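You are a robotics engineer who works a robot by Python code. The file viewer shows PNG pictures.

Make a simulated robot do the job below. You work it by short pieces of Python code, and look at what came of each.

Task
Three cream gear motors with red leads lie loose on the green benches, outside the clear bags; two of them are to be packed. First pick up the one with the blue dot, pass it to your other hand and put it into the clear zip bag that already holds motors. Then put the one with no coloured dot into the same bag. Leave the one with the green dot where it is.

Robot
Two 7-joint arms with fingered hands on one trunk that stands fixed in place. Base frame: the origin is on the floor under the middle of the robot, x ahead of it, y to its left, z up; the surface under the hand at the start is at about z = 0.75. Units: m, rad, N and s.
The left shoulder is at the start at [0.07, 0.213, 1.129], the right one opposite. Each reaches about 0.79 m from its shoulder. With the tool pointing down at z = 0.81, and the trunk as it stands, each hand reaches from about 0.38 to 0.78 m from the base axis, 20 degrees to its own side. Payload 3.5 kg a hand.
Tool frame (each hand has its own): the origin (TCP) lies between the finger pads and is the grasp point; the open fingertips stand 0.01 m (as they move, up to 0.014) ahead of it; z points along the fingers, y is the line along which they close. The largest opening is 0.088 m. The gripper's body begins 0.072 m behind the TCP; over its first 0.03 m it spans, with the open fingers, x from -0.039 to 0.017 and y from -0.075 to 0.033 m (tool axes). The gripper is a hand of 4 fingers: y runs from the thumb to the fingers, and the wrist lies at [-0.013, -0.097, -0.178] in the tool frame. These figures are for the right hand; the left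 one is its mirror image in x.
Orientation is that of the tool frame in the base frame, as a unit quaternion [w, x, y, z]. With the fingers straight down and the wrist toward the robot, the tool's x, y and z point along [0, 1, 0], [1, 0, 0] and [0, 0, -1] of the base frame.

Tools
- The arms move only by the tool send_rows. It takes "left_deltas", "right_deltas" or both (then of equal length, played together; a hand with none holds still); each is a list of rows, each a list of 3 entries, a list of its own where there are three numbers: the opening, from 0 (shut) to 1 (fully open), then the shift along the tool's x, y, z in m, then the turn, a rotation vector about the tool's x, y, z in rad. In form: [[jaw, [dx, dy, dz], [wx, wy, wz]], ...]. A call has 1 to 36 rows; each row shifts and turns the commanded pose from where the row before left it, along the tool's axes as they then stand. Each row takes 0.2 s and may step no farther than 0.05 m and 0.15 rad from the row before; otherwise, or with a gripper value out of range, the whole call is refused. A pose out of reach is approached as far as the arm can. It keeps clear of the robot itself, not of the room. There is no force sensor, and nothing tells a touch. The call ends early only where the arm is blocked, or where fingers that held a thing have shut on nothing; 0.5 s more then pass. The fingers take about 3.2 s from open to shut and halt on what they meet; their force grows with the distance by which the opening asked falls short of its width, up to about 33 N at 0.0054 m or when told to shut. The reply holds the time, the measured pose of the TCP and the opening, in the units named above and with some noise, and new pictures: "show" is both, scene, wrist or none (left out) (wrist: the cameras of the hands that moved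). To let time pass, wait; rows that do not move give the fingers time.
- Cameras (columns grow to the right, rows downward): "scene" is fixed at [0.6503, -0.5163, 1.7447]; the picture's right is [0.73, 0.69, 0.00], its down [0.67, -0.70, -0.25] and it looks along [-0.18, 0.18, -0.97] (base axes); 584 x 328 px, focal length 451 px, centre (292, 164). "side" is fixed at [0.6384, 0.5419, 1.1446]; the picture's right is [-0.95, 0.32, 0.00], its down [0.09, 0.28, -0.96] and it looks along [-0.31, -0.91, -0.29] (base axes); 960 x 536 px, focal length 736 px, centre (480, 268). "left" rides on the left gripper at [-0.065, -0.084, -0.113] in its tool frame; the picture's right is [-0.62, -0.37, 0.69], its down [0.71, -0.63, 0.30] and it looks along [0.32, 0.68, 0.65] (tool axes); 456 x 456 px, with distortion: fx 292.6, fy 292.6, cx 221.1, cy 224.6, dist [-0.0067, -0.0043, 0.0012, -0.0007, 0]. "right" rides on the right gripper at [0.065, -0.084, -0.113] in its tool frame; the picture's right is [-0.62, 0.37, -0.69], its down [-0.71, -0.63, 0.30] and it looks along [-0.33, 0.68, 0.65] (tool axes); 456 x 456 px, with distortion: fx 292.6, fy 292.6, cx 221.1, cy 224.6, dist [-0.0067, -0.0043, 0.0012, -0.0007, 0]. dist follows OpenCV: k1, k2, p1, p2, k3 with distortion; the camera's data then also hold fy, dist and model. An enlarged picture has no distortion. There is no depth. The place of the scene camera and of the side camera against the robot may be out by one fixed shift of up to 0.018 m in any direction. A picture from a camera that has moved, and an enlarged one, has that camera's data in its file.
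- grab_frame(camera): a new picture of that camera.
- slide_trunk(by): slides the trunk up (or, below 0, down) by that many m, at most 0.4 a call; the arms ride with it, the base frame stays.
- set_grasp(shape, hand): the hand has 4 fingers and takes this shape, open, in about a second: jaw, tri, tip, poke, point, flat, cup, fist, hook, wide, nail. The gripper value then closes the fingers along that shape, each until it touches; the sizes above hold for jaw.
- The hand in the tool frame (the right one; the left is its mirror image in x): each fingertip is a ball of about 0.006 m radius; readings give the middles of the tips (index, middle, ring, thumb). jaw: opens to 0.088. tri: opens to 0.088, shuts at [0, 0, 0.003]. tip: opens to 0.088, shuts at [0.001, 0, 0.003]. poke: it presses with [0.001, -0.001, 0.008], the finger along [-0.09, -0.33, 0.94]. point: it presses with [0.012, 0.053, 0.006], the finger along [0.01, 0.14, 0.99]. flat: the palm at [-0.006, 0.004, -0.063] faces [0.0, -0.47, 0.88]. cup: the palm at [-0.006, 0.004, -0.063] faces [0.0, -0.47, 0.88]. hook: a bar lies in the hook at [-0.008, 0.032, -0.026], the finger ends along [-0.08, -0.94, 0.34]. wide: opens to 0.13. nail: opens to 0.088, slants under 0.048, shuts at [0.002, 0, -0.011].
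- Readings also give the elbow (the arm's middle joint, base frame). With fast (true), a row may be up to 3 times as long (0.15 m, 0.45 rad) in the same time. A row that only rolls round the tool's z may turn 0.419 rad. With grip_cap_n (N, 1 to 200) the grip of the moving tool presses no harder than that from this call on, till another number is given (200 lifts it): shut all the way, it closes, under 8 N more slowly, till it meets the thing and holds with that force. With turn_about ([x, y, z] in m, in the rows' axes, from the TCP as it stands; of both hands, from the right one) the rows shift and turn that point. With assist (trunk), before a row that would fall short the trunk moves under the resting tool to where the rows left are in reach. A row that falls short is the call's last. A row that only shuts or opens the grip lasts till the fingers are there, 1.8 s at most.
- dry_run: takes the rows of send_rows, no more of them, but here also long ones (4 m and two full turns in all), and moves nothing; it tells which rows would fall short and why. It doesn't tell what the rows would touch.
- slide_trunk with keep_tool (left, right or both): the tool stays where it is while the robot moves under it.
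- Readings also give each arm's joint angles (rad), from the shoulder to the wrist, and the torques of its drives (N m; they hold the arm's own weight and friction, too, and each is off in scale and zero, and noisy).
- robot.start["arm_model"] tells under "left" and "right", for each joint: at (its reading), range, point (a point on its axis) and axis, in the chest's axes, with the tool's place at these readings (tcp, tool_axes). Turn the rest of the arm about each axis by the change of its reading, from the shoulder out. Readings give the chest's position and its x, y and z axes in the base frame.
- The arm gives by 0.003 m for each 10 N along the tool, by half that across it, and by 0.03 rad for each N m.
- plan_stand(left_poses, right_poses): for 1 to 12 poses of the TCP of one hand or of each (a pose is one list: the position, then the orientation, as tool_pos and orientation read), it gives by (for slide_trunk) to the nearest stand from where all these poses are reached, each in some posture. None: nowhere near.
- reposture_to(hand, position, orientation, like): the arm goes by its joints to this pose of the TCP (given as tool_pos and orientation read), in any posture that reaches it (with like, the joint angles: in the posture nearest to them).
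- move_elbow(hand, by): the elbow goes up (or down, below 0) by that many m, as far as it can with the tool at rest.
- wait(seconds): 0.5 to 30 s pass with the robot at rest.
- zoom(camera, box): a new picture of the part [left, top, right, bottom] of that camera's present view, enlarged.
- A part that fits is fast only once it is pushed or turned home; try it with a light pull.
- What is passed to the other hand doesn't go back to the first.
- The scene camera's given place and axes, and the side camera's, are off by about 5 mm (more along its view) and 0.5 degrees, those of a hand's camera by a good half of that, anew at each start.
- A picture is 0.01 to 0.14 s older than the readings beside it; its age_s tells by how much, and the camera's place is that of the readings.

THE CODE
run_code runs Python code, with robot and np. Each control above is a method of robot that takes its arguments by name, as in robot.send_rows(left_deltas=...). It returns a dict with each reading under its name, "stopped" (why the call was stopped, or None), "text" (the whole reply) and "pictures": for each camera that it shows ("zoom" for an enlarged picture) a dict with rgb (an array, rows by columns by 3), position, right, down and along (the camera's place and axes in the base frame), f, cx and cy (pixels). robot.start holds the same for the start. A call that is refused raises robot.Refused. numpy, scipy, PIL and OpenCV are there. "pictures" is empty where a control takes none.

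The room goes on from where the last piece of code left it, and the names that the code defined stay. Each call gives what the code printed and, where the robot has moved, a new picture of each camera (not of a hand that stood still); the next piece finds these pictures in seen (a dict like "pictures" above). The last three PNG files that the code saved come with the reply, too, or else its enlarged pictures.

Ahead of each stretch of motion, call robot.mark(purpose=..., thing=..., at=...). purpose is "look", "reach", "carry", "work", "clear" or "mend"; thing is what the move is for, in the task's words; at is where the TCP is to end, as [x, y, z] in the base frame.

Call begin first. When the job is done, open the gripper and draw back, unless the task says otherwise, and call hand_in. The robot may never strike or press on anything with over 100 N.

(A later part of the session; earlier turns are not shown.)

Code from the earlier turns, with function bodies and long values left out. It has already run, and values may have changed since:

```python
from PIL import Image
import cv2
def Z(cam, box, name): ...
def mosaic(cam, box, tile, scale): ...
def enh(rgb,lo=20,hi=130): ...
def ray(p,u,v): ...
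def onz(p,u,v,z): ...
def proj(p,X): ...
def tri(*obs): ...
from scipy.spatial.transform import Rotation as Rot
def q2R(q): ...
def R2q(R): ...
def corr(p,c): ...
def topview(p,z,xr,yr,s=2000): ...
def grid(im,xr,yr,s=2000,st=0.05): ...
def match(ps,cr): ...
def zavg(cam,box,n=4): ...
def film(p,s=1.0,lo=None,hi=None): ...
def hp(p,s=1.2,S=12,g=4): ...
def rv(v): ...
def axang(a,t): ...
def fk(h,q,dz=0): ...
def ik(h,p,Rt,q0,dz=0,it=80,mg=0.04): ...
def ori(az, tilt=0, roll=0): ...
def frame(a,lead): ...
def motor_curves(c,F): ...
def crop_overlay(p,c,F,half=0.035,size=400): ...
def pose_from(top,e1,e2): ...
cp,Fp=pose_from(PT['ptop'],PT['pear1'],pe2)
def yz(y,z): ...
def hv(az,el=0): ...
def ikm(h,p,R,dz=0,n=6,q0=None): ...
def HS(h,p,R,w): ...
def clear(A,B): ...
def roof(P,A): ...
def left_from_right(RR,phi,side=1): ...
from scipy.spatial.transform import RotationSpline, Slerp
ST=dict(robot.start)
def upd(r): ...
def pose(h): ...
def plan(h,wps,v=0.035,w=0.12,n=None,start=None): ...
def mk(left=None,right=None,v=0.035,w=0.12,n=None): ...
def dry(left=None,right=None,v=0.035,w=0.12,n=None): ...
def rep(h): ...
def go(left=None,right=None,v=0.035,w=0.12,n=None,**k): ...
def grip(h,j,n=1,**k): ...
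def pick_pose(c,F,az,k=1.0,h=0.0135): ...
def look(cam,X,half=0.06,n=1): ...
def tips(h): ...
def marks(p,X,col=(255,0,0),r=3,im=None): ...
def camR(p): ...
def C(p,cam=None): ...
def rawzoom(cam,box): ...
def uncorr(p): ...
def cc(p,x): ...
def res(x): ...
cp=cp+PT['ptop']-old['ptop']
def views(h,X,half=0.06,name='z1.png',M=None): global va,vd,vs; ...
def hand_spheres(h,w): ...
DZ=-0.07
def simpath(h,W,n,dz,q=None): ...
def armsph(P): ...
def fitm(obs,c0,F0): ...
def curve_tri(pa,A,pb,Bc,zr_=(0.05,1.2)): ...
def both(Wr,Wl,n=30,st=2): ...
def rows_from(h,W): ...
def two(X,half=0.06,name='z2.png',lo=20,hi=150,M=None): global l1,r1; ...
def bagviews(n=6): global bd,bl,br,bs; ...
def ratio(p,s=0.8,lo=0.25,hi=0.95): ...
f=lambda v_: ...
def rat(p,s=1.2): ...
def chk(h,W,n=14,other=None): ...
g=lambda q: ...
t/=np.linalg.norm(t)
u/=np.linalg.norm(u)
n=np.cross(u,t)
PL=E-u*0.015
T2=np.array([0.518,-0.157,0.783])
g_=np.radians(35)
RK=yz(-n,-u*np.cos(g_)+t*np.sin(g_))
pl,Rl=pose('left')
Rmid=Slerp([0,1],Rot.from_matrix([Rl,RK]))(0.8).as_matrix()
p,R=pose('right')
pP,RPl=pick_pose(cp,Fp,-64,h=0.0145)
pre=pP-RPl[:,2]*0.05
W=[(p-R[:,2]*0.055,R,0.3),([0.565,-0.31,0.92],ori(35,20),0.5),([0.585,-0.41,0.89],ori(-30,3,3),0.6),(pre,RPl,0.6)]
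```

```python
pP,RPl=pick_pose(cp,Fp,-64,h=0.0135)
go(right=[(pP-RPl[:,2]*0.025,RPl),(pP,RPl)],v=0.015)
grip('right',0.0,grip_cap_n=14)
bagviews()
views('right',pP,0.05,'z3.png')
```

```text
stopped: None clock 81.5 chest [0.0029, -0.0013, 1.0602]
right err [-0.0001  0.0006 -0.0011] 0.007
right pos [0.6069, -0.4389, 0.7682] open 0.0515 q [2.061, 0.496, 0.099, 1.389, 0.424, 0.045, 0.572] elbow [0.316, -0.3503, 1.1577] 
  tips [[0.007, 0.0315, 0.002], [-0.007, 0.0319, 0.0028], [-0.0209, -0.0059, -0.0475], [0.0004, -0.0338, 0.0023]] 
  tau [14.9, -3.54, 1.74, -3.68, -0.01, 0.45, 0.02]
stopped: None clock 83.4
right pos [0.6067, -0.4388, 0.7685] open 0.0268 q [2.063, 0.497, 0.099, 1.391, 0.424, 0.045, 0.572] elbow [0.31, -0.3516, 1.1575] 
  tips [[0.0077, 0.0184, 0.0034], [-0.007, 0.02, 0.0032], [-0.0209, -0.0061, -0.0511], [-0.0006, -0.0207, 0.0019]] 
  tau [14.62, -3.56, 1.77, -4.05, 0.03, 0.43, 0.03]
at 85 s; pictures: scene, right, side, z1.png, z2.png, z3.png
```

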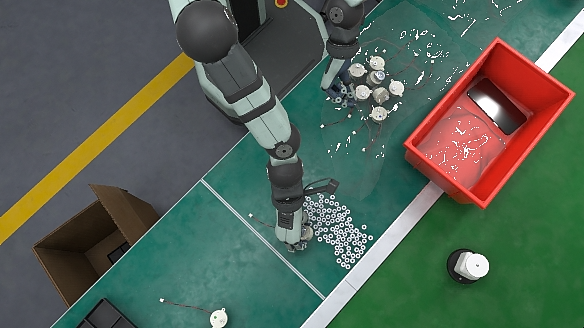

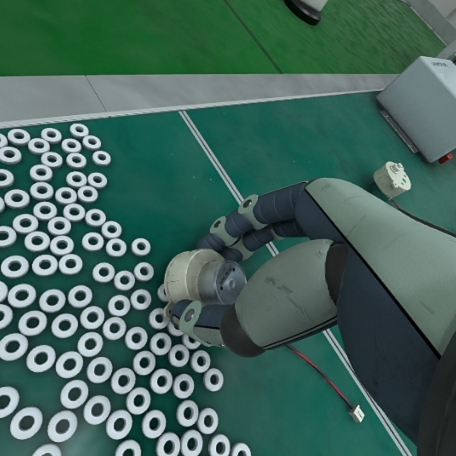

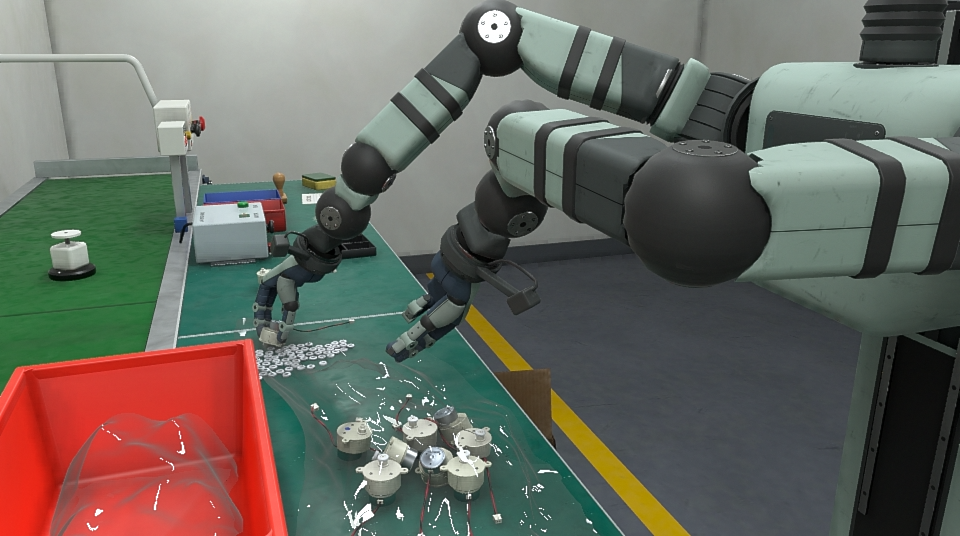

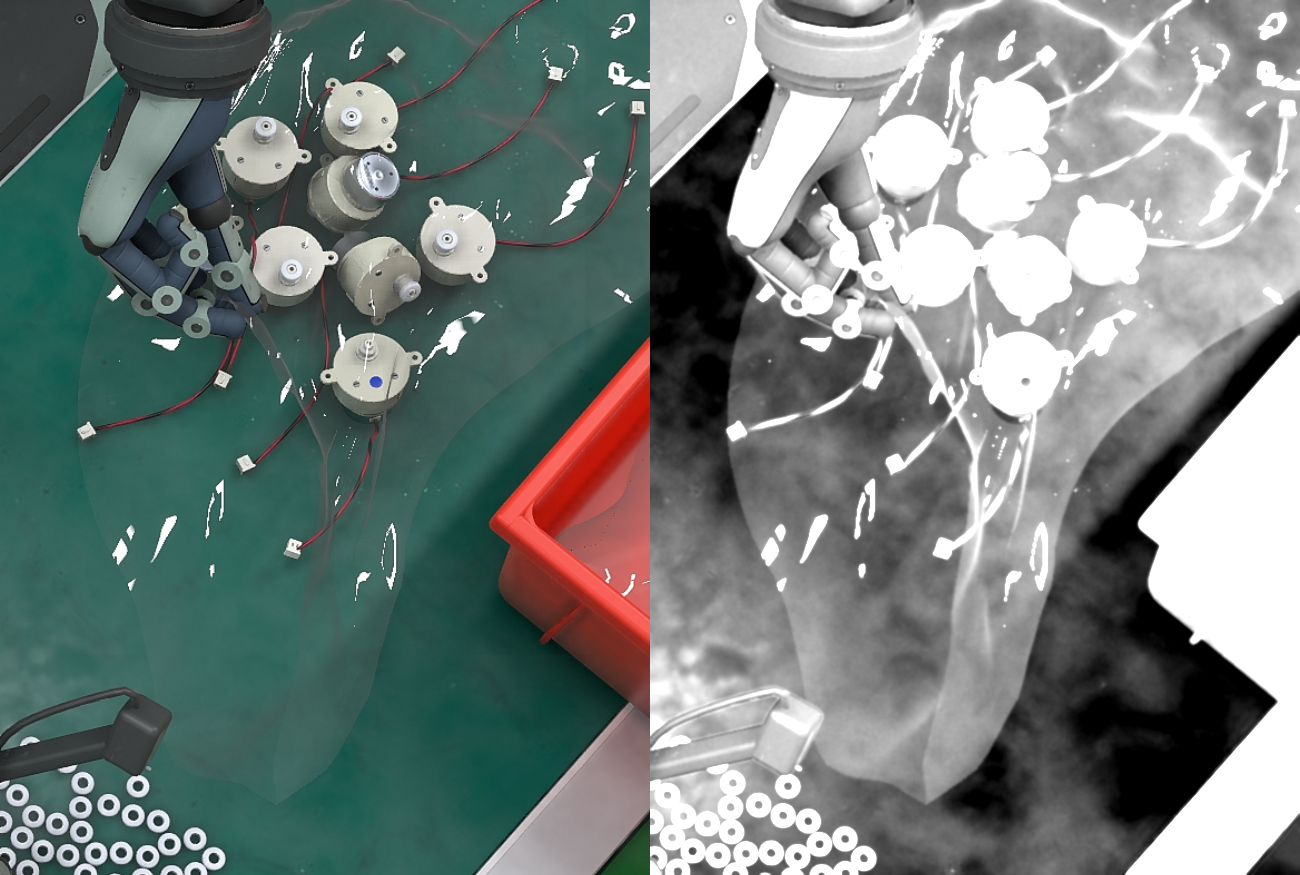

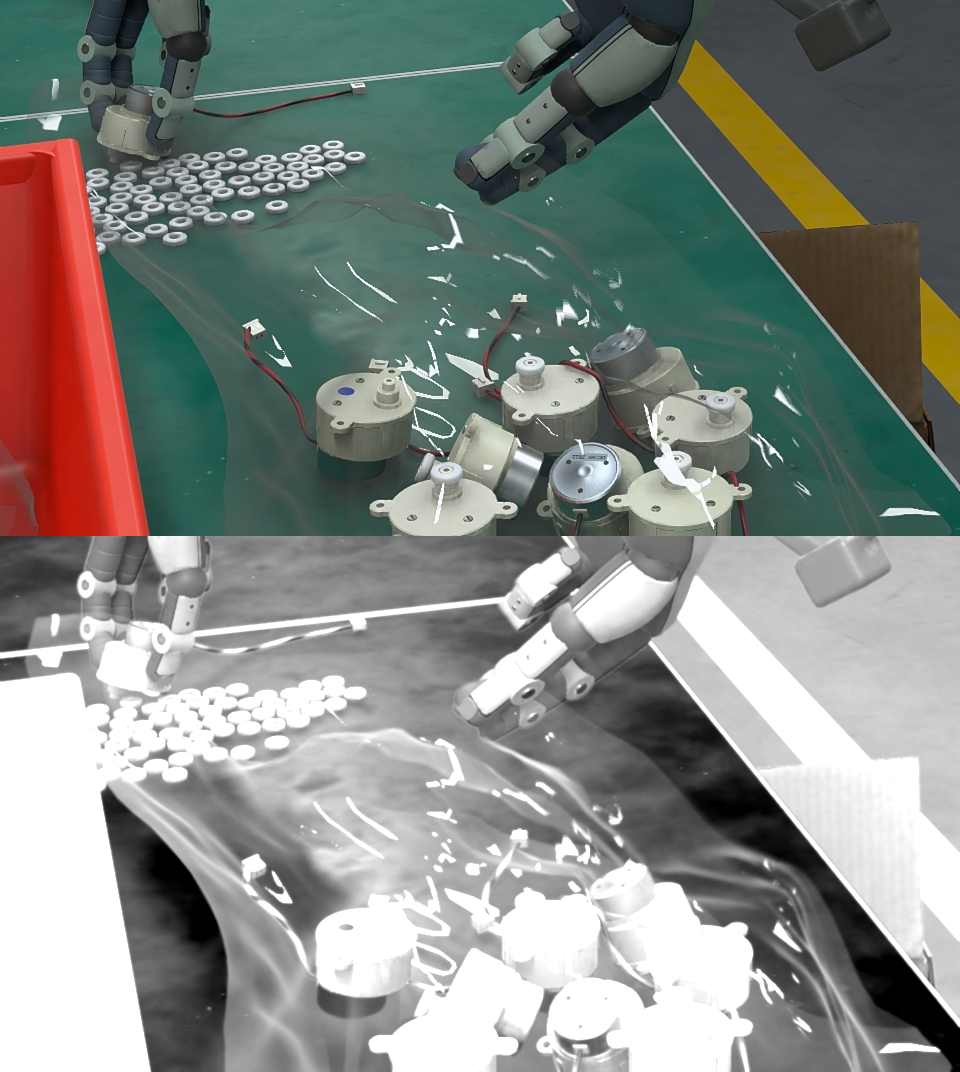

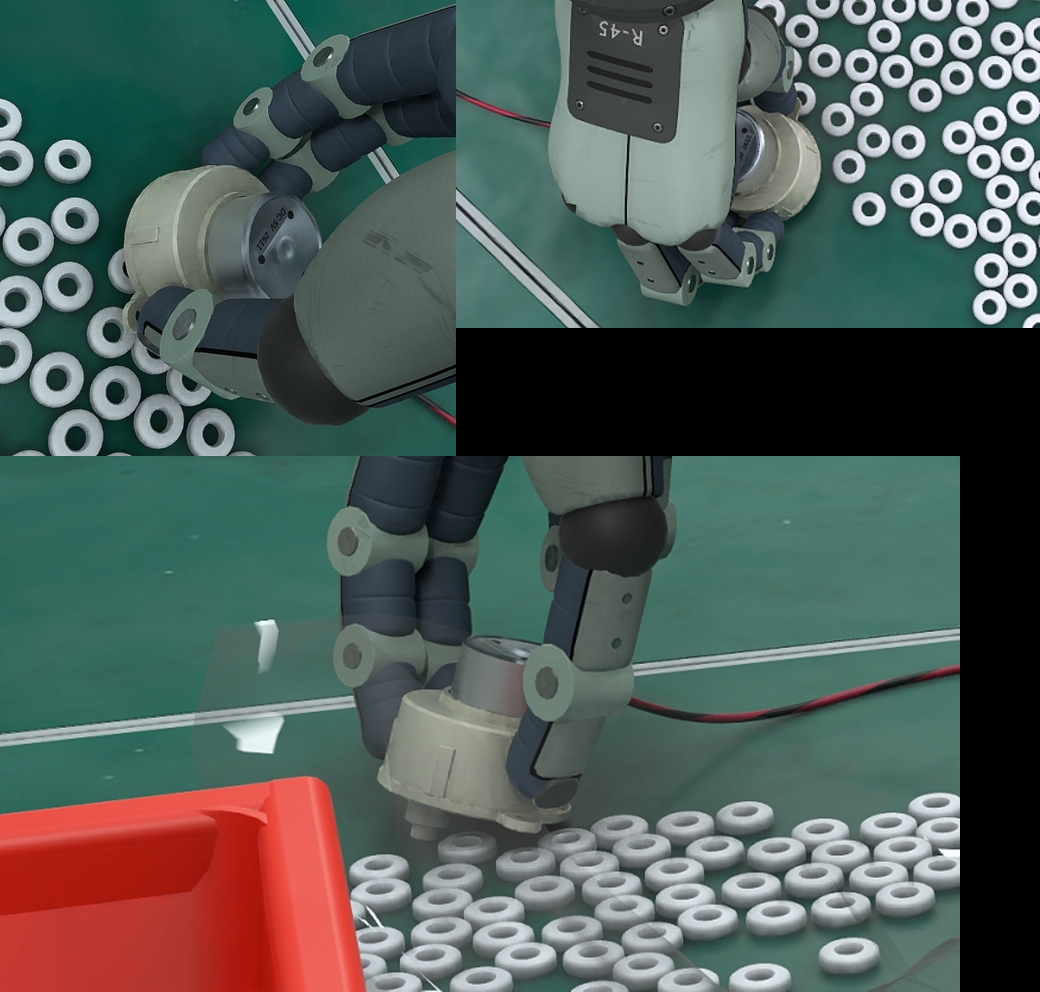

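```python
p,R=pose('right'); pl,Rl=pose('left')
R2=ori(86,42)
Wr=[(p+[-0.006,-0.005,0.06],R),([0.575,-0.435,0.875],ori(-35,5,5)),([0.52,-0.365,0.885],ori(35,25)),([0.505,-0.285,0.868],ori(78,38)),([0.507,-0.245,0.835],R2)]
PL2=pl+[0.010,0.021,0.021]
Wl=[(PL2,Rl)]
both(Wr,Wl,26,3)
robot.mark(purpose='carry',thing='gear motor with no coloured dot, into the clear zip bag',at=[float(x) for x in T2])
t_=robot.dry_run(right_deltas=rows_from('right',Wr+[([0.513,-0.21,0.795],R2),(T2,R2)]),left_deltas=rows_from('left',Wl*7))['text']; print(t_)
if dry(right=Wr,left=Wl,v=0.03,w=0.13)['text'].startswith('every'):
    go(right=Wr,left=Wl,v=0.03,w=0.13); bagviews()
```

```text
[2.09 0.5  0.09 1.38 0.43 0.01 0.56] [ 1.53 -0.1   1.67  1.45  1.13  0.46 -2.7 ] e 0.0 0.0 cl 0.157 z 0.772 0.827 EM 0.274 0.059
[ 2.31  0.48  0.01  1.51  0.44 -0.02  0.39] [ 1.53 -0.09  1.67  1.46  1.14  0.46 -2.7 ] e 0.0 0.0 cl 0.187 z 0.841 0.83 EM 0.295 0.06
[ 2.44  0.44 -0.09  1.68  0.33  0.08  0.08] [ 1.54 -0.08  1.68  1.46  1.14  0.45 -2.7 ] e 0.0 0.0 cl 0.151 z 0.866 0.832 EM 0.271 0.06
[ 2.58  0.59 -0.23  1.83 -0.02  0.2  -0.37] [ 1.54 -0.08  1.68  1.47  1.15  0.45 -2.7 ] e 0.0 0.0 cl 0.135 z 0.87 0.835 EM 0.265 0.061
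[ 2.64  0.73 -0.35  1.85 -0.36  0.09 -0.81] [ 1.54 -0.07  1.69  1.48  1.16  0.44 -2.7 ] e 0.0 0.0 cl 0.149 z 0.873 0.837 EM 0.272 0.061
[ 2.62  0.84 -0.39  1.79 -0.6  -0.15 -1.13] [ 1.55 -0.06  1.69  1.48  1.16  0.44 -2.7 ] e 0.0 0.0 cl 0.17 z 0.874 0.84 EM 0.257 0.062
[ 2.47  0.94 -0.27  1.62 -0.79 -0.49 -1.26] [ 1.55 -0.05  1.7   1.49  1.17  0.43 -2.7 ] e 0.0 0.0 cl 0.141 z 0.872 0.843 EM 0.23 0.063
[ 2.1   1.01  0.12  1.35 -0.97 -0.85 -1.23] [ 1.56 -0.04  1.7   1.49  1.17  0.43 -2.7 ] e 0.0 0.0 cl 0.106 z 0.864 0.845 EM 0.193 0.064
[ 1.52  0.93  0.78  1.04 -1.1  -1.18 -1.14] [ 1.56 -0.04  1.71  1.5   1.17  0.42 -2.7 ] e 0.0 0.0 cl 0.057 z 0.832 0.848 EM 0.132 0.065
[ 1.43  0.9   0.88  1.   -1.09 -1.23 -1.15] [ 1.56 -0.04  1.71  1.5   1.18  0.42 -2.7 ] e 0.0 0.0 cl 0.049 z 0.822 0.848 EM 0.119 0.066
every row is in reach
left fingertips at the last pose, as now bent (base frame): [[0.501, -0.142, 0.855], [0.507, -0.15, 0.862], [0.468, -0.154, 0.911], [0.506, -0.138, 0.863]]
right fingertips at the last pose, as now bent (base frame): [[0.512, -0.142, 0.792], [0.527, -0.142, 0.793], [0.537, -0.199, 0.821], [0.518, -0.172, 0.767]]
26 rows: every row is in reach
left fingertips at the last pose, as now bent (base frame): [[0.5, -0.141, 0.856], [0.506, -0.15, 0.863], [0.468, -0.153, 0.912], [0.506, -0.138, 0.864]]
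right fingertips at the last pose, as now bent (base frame): [[0.501, -0.23, 0.844], [0.516, -0.23, 0.845], [0.526, -0.286, 0.873], [0.507, -0.26, 0.819]]
stopped: None clock 90.9 chest [0.0031, -0.0028, 1.0552]
left err [-0.001   0.0025  0.0018] 0.0
left pos [0.5011, -0.1421, 0.8655] open 0.0 q [1.62, -0.016, 1.658, 1.548, 1.152, 0.384, -2.634] elbow [0.367, 0.1799, 1.0758] 
  tips [[-0.0072, 0.0046, 0.0035], [0.0062, 0.0045, 0.0051], [0.0207, -0.0046, -0.0546], [-0.0018, -0.0045, 0.0036]] 
  tau [13.44, 0.67, 6.89, -0.04, -0.56, 0.54, 0.15]
right err [-0.0003 -0.0008 -0.0001] 0.004
right pos [0.5067, -0.2458, 0.8349] open 0.0265 q [1.484, 0.909, 0.815, 1.038, -1.096, -1.203, -1.157] elbow [0.2649, -0.4347, 1.0179] 
  tips [[0.0077, 0.0184, 0.0034], [-0.007, 0.02, 0.0032], [-0.0217, -0.0046, -0.0552], [-0.0006, -0.0207, 0.0019]] 
  tau [12.36, 1.36, 4.92, -1.94, -0.83, 0.18, 0.08]
at 93 s; pictures: scene, right, left, side, z1.png, z2.png, z3.png
```

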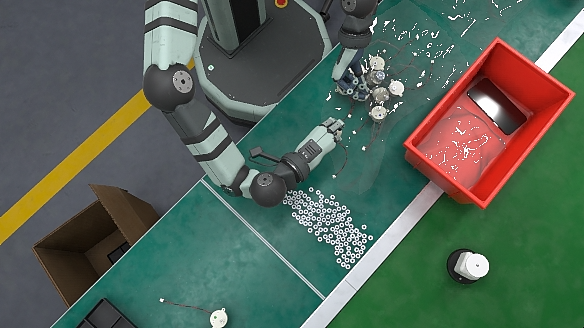

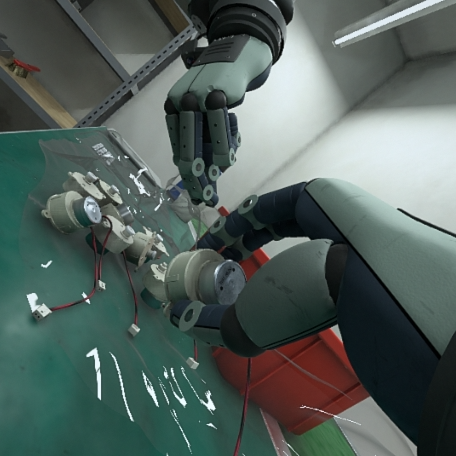

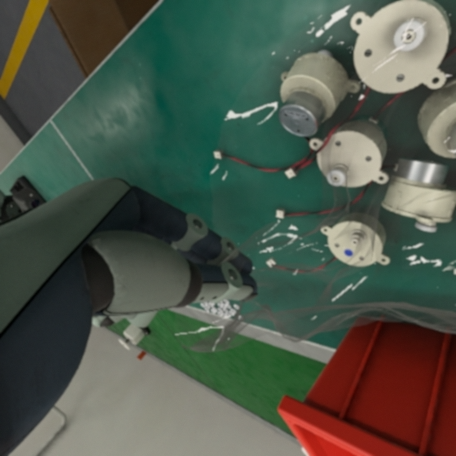

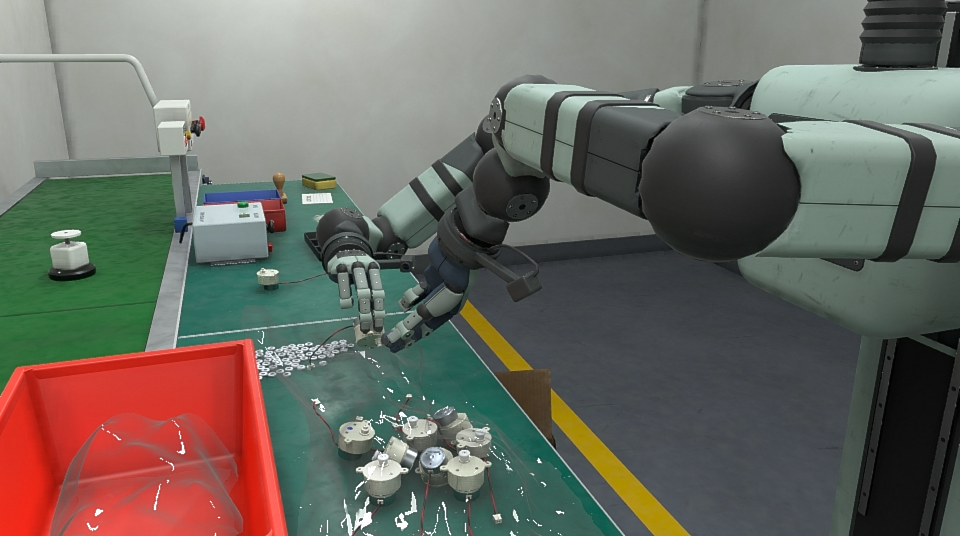

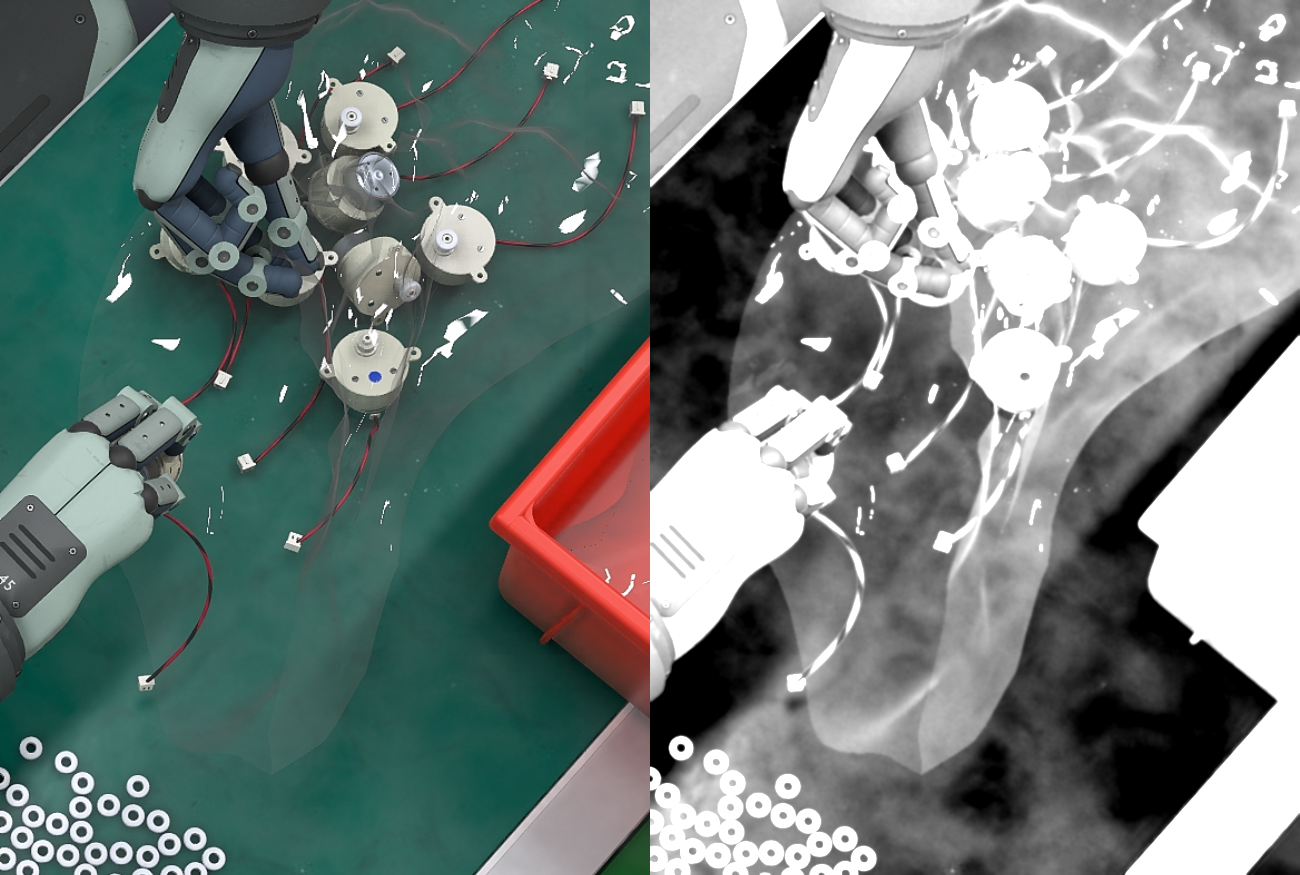

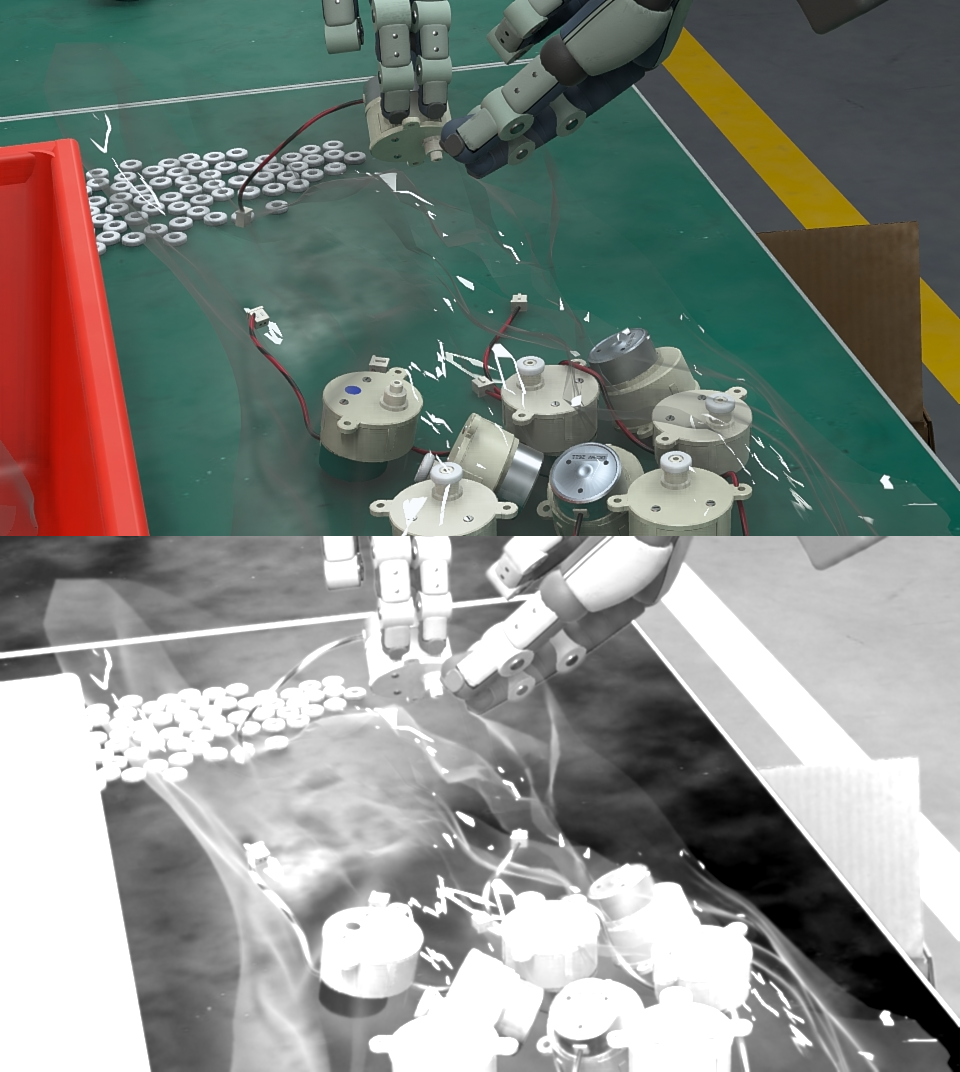

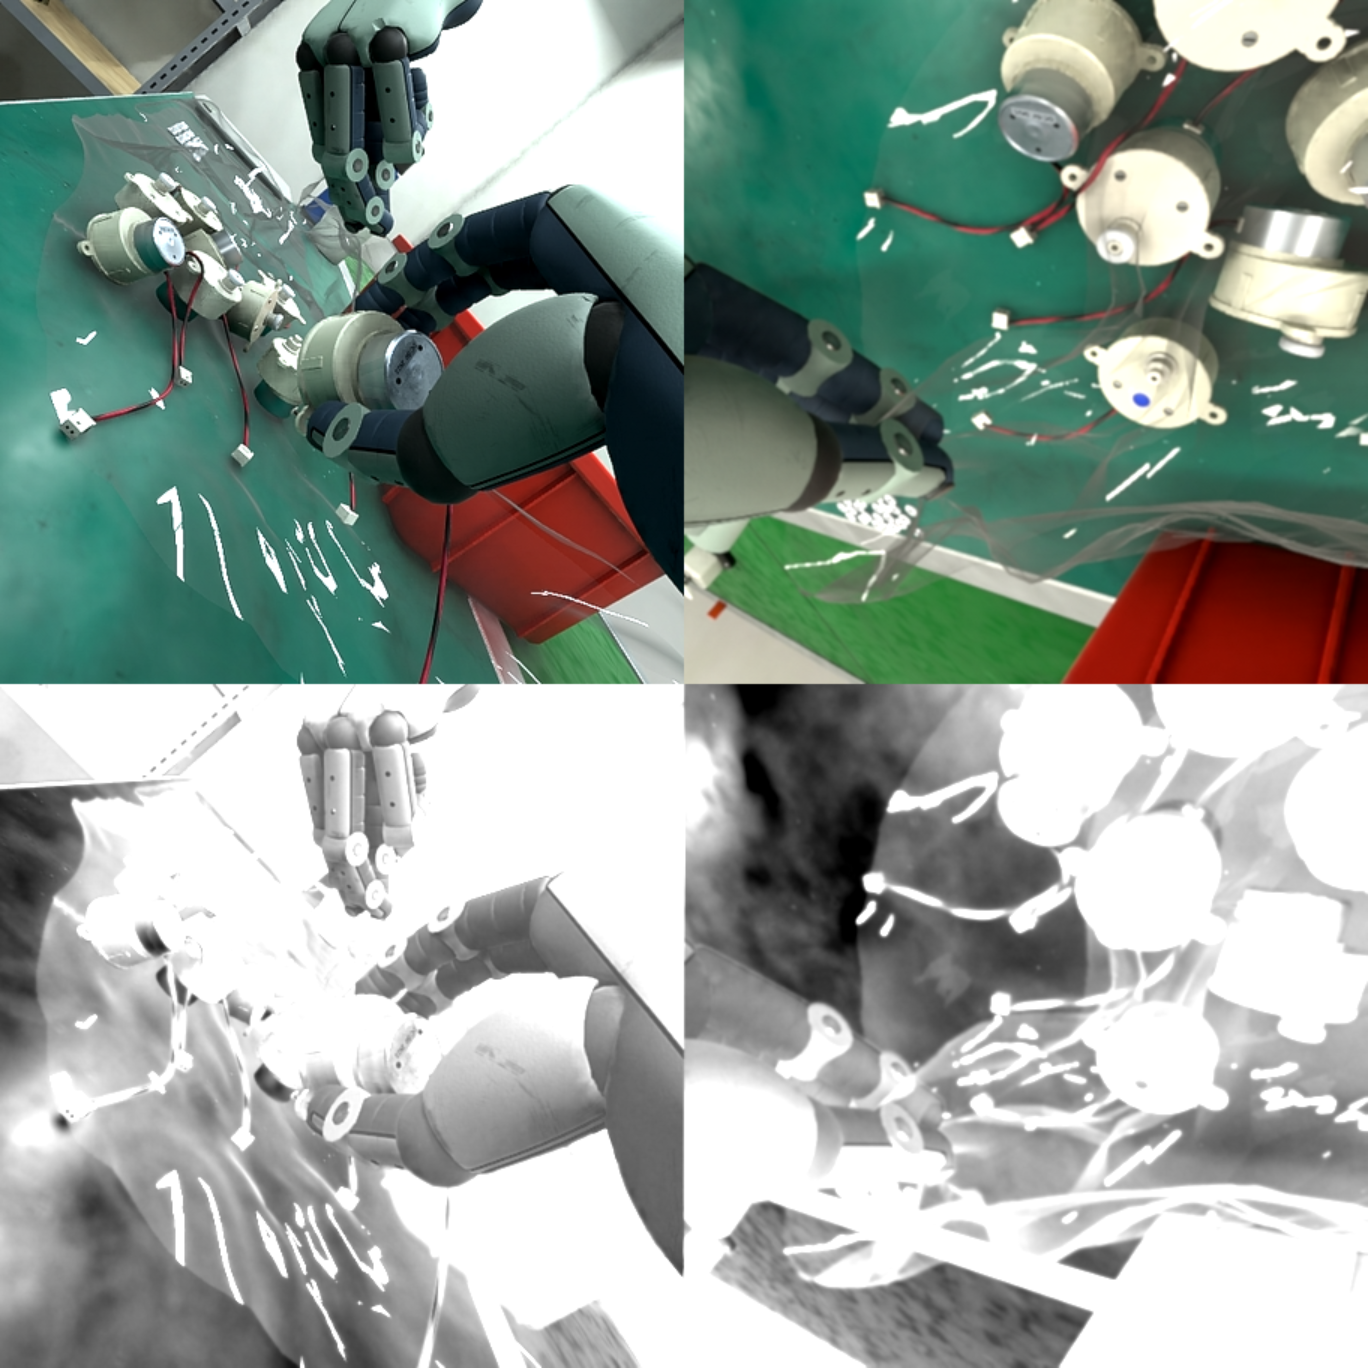

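```python
print('plug',tri((bs,146,683),(bd,244,215)))
lr=np.array([(90,440),(110,480),(150,530),(178,578),(210,597),(242,620),(275,660),(295,684)])/1.5
print(curve_tri(bs,[(90,525),(115,565),(130,590),(145,635),(152,670),(157,705)],br,lr,(0.95,1.1)))
p,R=pose('right')
vr=look('right',p,0.05); vd=look('side',p+[0.03,-0.02,-0.02],0.06); vs=look('scene',np.array([0.57,-0.28,0.78]),0.06,6)
cm=p+R@[-0.001,-0.001,0.0145]; Fm=R@RPl.T@Fp
Image.fromarray(np.vstack([np.hstack([crop_overlay(vr,cm,Fm,size=480),crop_overlay(vd,cm,Fm,size=480)]),vd['rgb'],cv2.resize(ratio(vs,0.7,0.3,0.8),(960,539))])).save('z1.png')
```

```text
plug (array([ 0.571 , -0.2997,  0.7752]), [0.0002, 0.0002])
[[  0.5008  -0.2583   0.7601   0.1618]
 [  0.5222  -0.2647   0.7603   0.1835]
 [  0.5354  -0.2692   0.7618   0.1715]
 [  0.5547  -0.2804   0.7622  11.5892]
 [  0.5676  -0.2895   0.7582  56.7561]
 [  0.5799  -0.2993   0.7544 105.3197]]
at 93 s; pictures: z1.png
```

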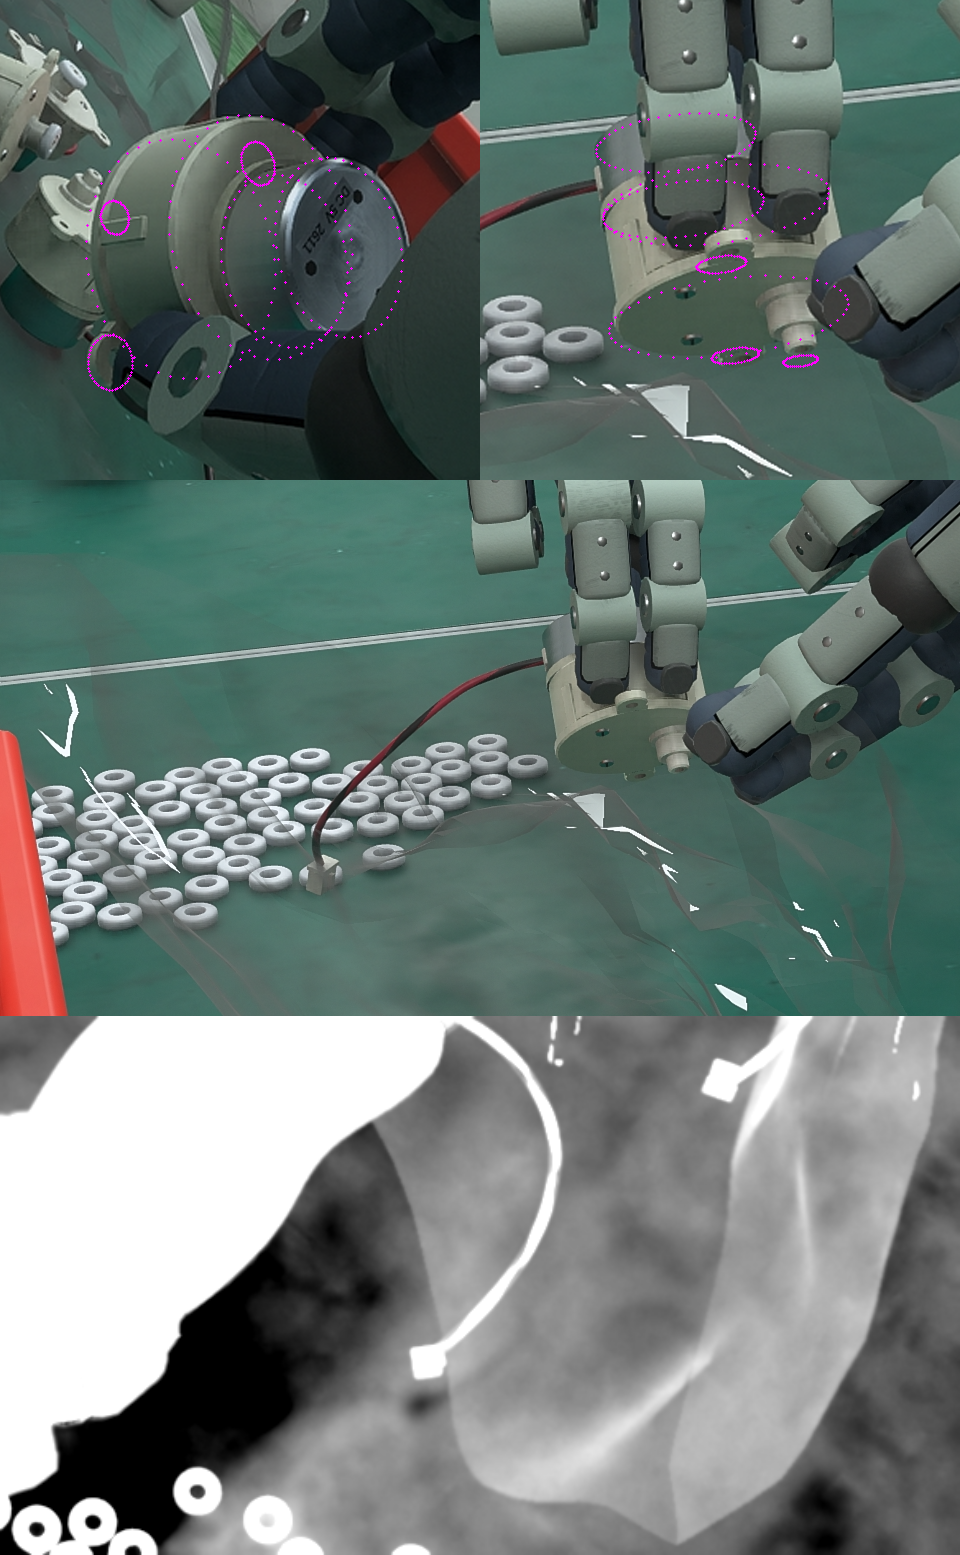

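```python
W=[([0.508,-0.224,0.839],R2),([0.513,-0.203,0.815],R2),([0.515,-0.19,0.798],R2)]
chk('right',W+[(T2,R2)],8)
go(right=W,v=0.011); bagviews()
```

```text
[ 0.507 -0.239  0.838] [ 1.47  0.89  0.83  1.03 -1.09 -1.2  -1.16] e 0.0 other 0.042 zmin 0.816 arm z 0.842 EM 0.113
[ 0.508 -0.226  0.839] [ 1.52  0.87  0.75  1.07 -1.09 -1.13 -1.17] e 0.0 other 0.031 zmin 0.818 arm z 0.845 EM 0.105
[ 0.51  -0.213  0.83 ] [ 1.51  0.84  0.72  1.07 -1.09 -1.09 -1.19] e 0.0 other 0.025 zmin 0.809 arm z 0.839 EM 0.091
[ 0.513 -0.202  0.814] [ 1.46  0.8   0.74  1.04 -1.08 -1.07 -1.21] e 0.0 other 0.025 zmin 0.792 arm z 0.824 EM 0.073
[ 0.515 -0.191  0.799] [ 1.42  0.77  0.75  1.02 -1.08 -1.05 -1.24] e 0.0 other 0.023 zmin 0.778 arm z 0.811 EM 0.057
[ 0.516 -0.177  0.79 ] [ 1.41  0.74  0.74  1.02 -1.07 -1.01 -1.26] e 0.0 other 0.019 zmin 0.768 arm z 0.804 EM 0.041
[ 0.518 -0.164  0.784] [ 1.41  0.71  0.72  1.03 -1.06 -0.97 -1.27] e 0.0 other 0.015 zmin 0.763 arm z 0.8 EM 0.029
[ 0.518 -0.157  0.783] [ 1.42  0.7   0.7   1.03 -1.06 -0.95 -1.28] e 0.0 other 0.011 zmin 0.762 arm z 0.8 EM 0.024
stopped: None clock 95.4 chest [0.0034, -0.0025, 1.0552]
right err [ 0.0001  0.0015 -0.0004] 0.003
right pos [0.5151, -0.1885, 0.7976] open 0.0265 q [1.471, 0.77, 0.686, 1.065, -1.086, -1.009, -1.248] elbow [0.2882, -0.4043, 1.0126] 
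  tips [[0.0077, 0.0184, 0.0034], [-0.007, 0.02, 0.0032], [-0.0217, -0.0046, -0.0552], [-0.0006, -0.0207, 0.0019]] 
  tau [13.99, 1.18, 4.11, -1.45, -1.16, 0.28, 0.01]
at 95 s; pictures: scene, right, side, z1.png, z2.png, z3.png
```

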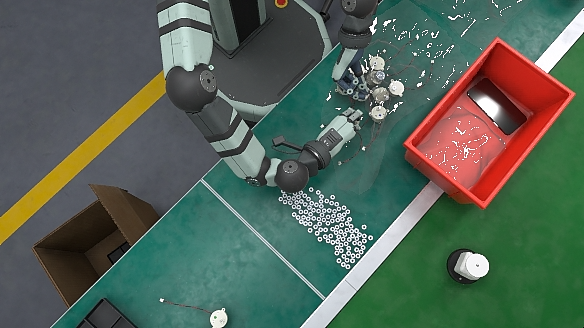

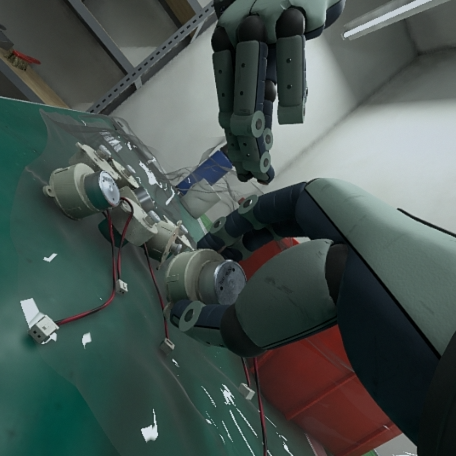

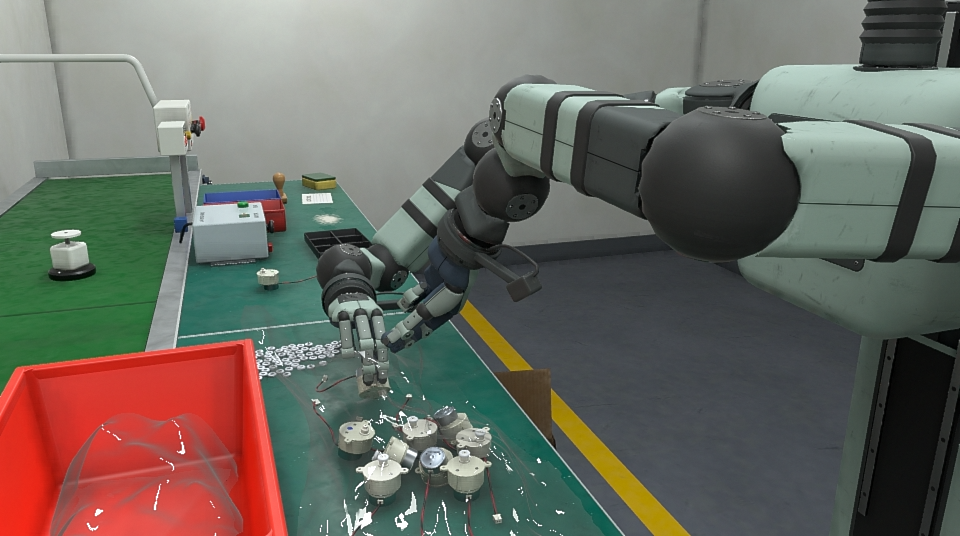

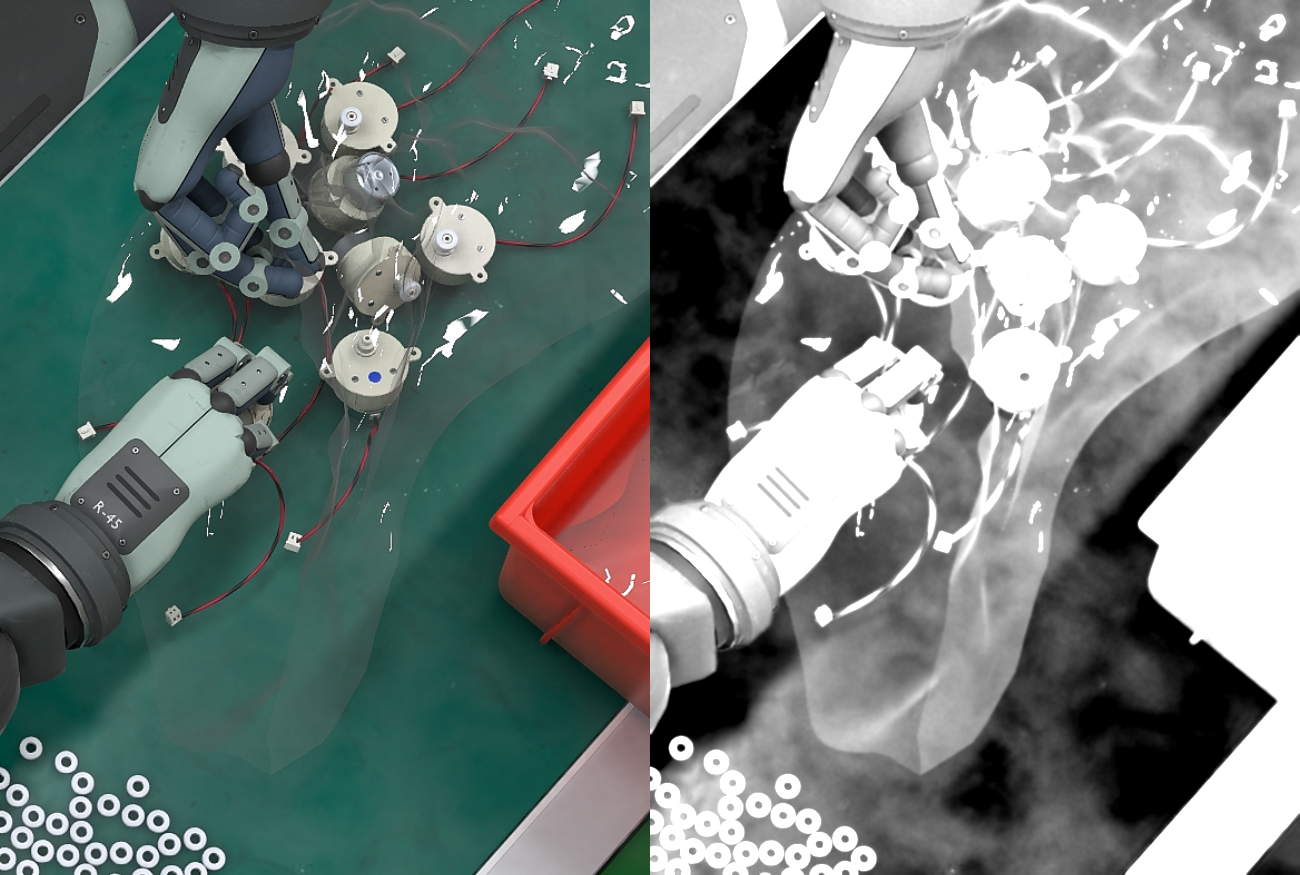

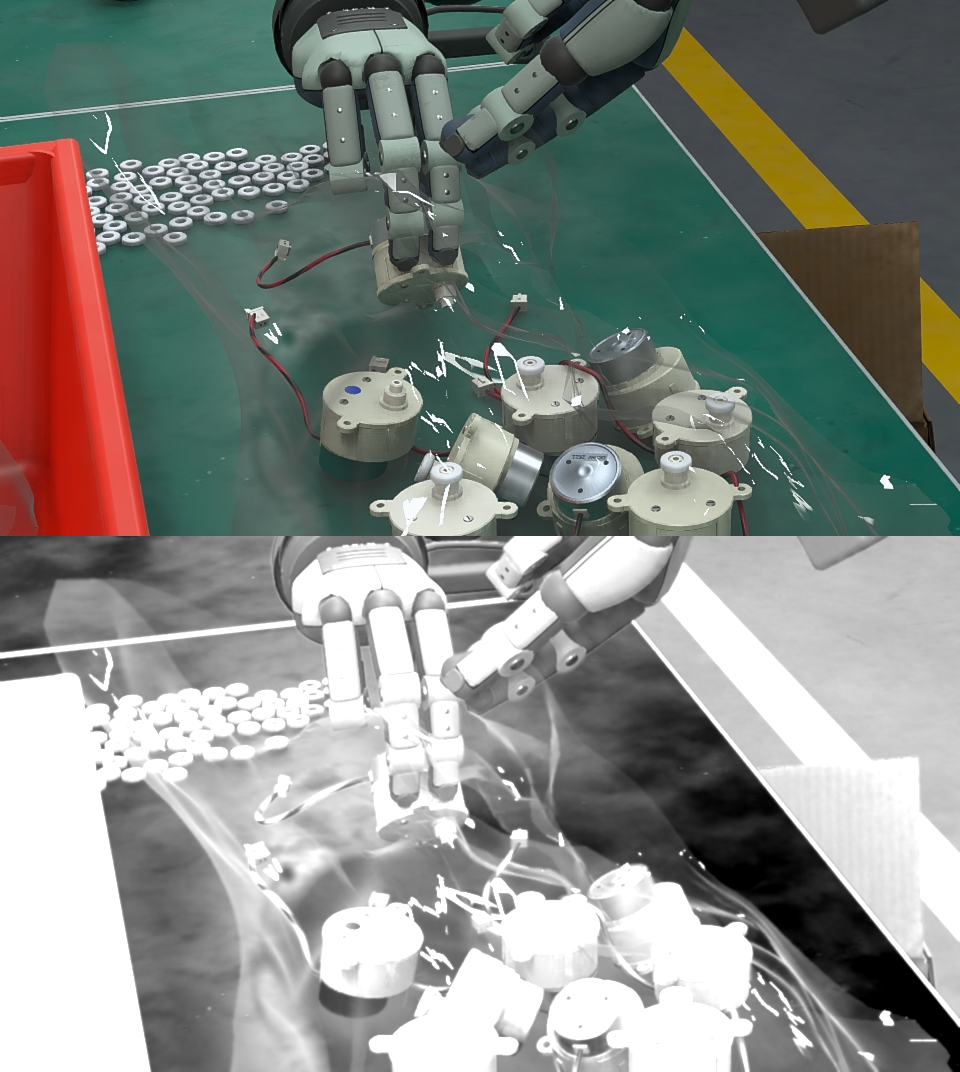

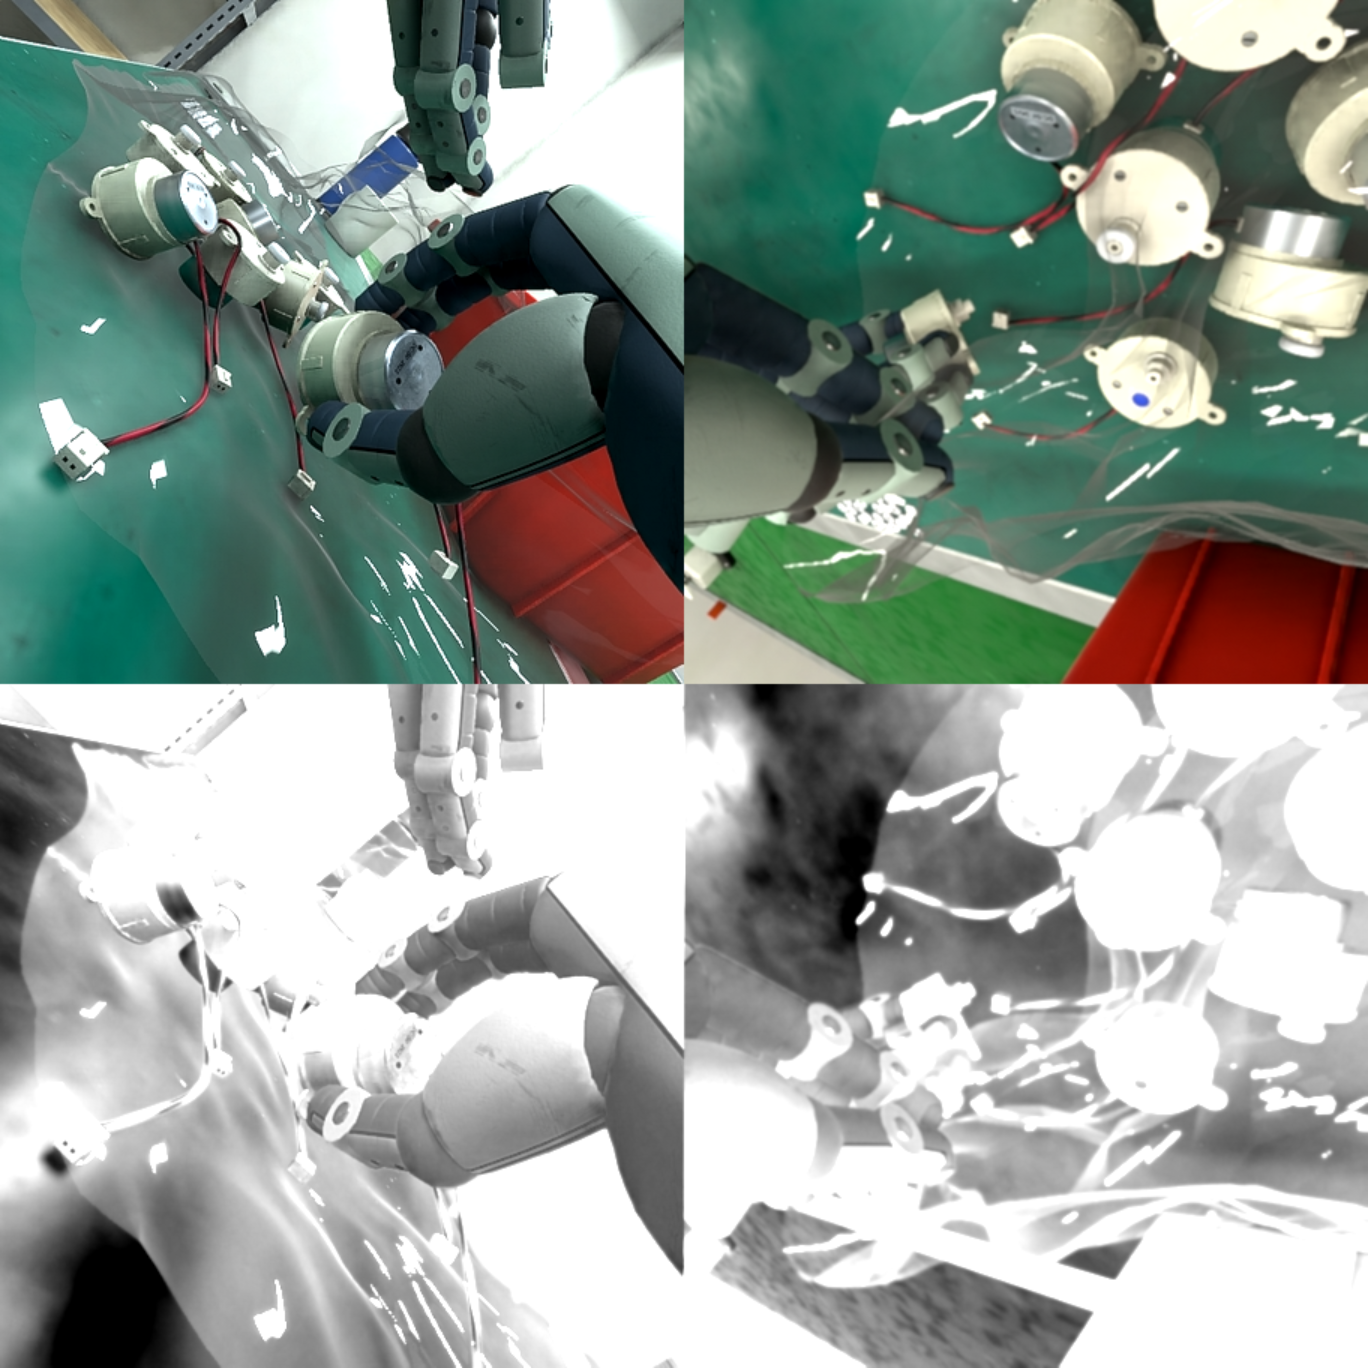

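```python
print('blue ear',tri((bs,327,370),(bd,399,371)),'ear2',tri((bs,414,353),(bd,345,424)),'plug',tri((bs,174,615),(bd,283,248)))
A=HS('left',*pose('left'),0)
for T_ in ([0.511,-0.150,0.783],[0.513,-0.154,0.783]):
    for o in ((86,42,0),(86,47,0),(90,44,12),(95,42,20)):
        B=HS('right',T_,ori(*o),0.044); q,e=ik('right',np.array(T_),ori(*o),ST['right_joint angles'],DZ); Ar=armsph(fk('right',q,DZ)[2])
        print(T_,o,round(clear(A,B),4),'z',round((B[:,2]-B[:,3]).min(),4),round((Ar[:,2]-Ar[:,3]).min(),3),'blue',round(clear(B,np.array([[0.546,-0.117,0.773,0.021]])),4),ori(*o)[:,1].round(2),round(e,4))
```

```text
blue ear (array([ 0.5336, -0.1338,  0.781 ]), [0.0, 0.0]) ear2 (array([ 0.5579, -0.1006,  0.7824]), [0.0003, 0.0003]) plug (array([ 0.5588, -0.267 ,  0.7727]), [0.0003, 0.0003])
[0.511, -0.15, 0.783] (86, 42, 0) 0.003 z 0.7558 0.803 blue 0.0111 [0.05 0.74 0.67] 0.0001
[0.511, -0.15, 0.783] (86, 47, 0) 0.0077 z 0.7542 0.778 blue 0.013 [0.05 0.68 0.73] 0.0001
[0.511, -0.15, 0.783] (90, 44, 12) 0.0107 z 0.7556 0.786 blue 0.0087 [0.17 0.72 0.68] 0.0001
[0.511, -0.15, 0.783] (95, 42, 20) 0.0142 z 0.7572 0.789 blue 0.0063 [0.21 0.76 0.62] 0.0002
[0.513, -0.154, 0.783] (86, 42, 0) 0.0064 z 0.7558 0.802 blue 0.0111 [0.05 0.74 0.67] 0.0001
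[0.513, -0.154, 0.783] (86, 47, 0) 0.0111 z 0.7542 0.776 blue 0.0131 [0.05 0.68 0.73] 0.0001
[0.513, -0.154, 0.783] (90, 44, 12) 0.0139 z 0.7556 0.784 blue 0.0089 [0.17 0.72 0.68] 0.0001
[0.513, -0.154, 0.783] (95, 42, 20) 0.0172 z 0.7572 0.789 blue 0.0064 [0.21 0.76 0.62] 0.0002
at 95 s; pictures: none, as the robot has not moved
```

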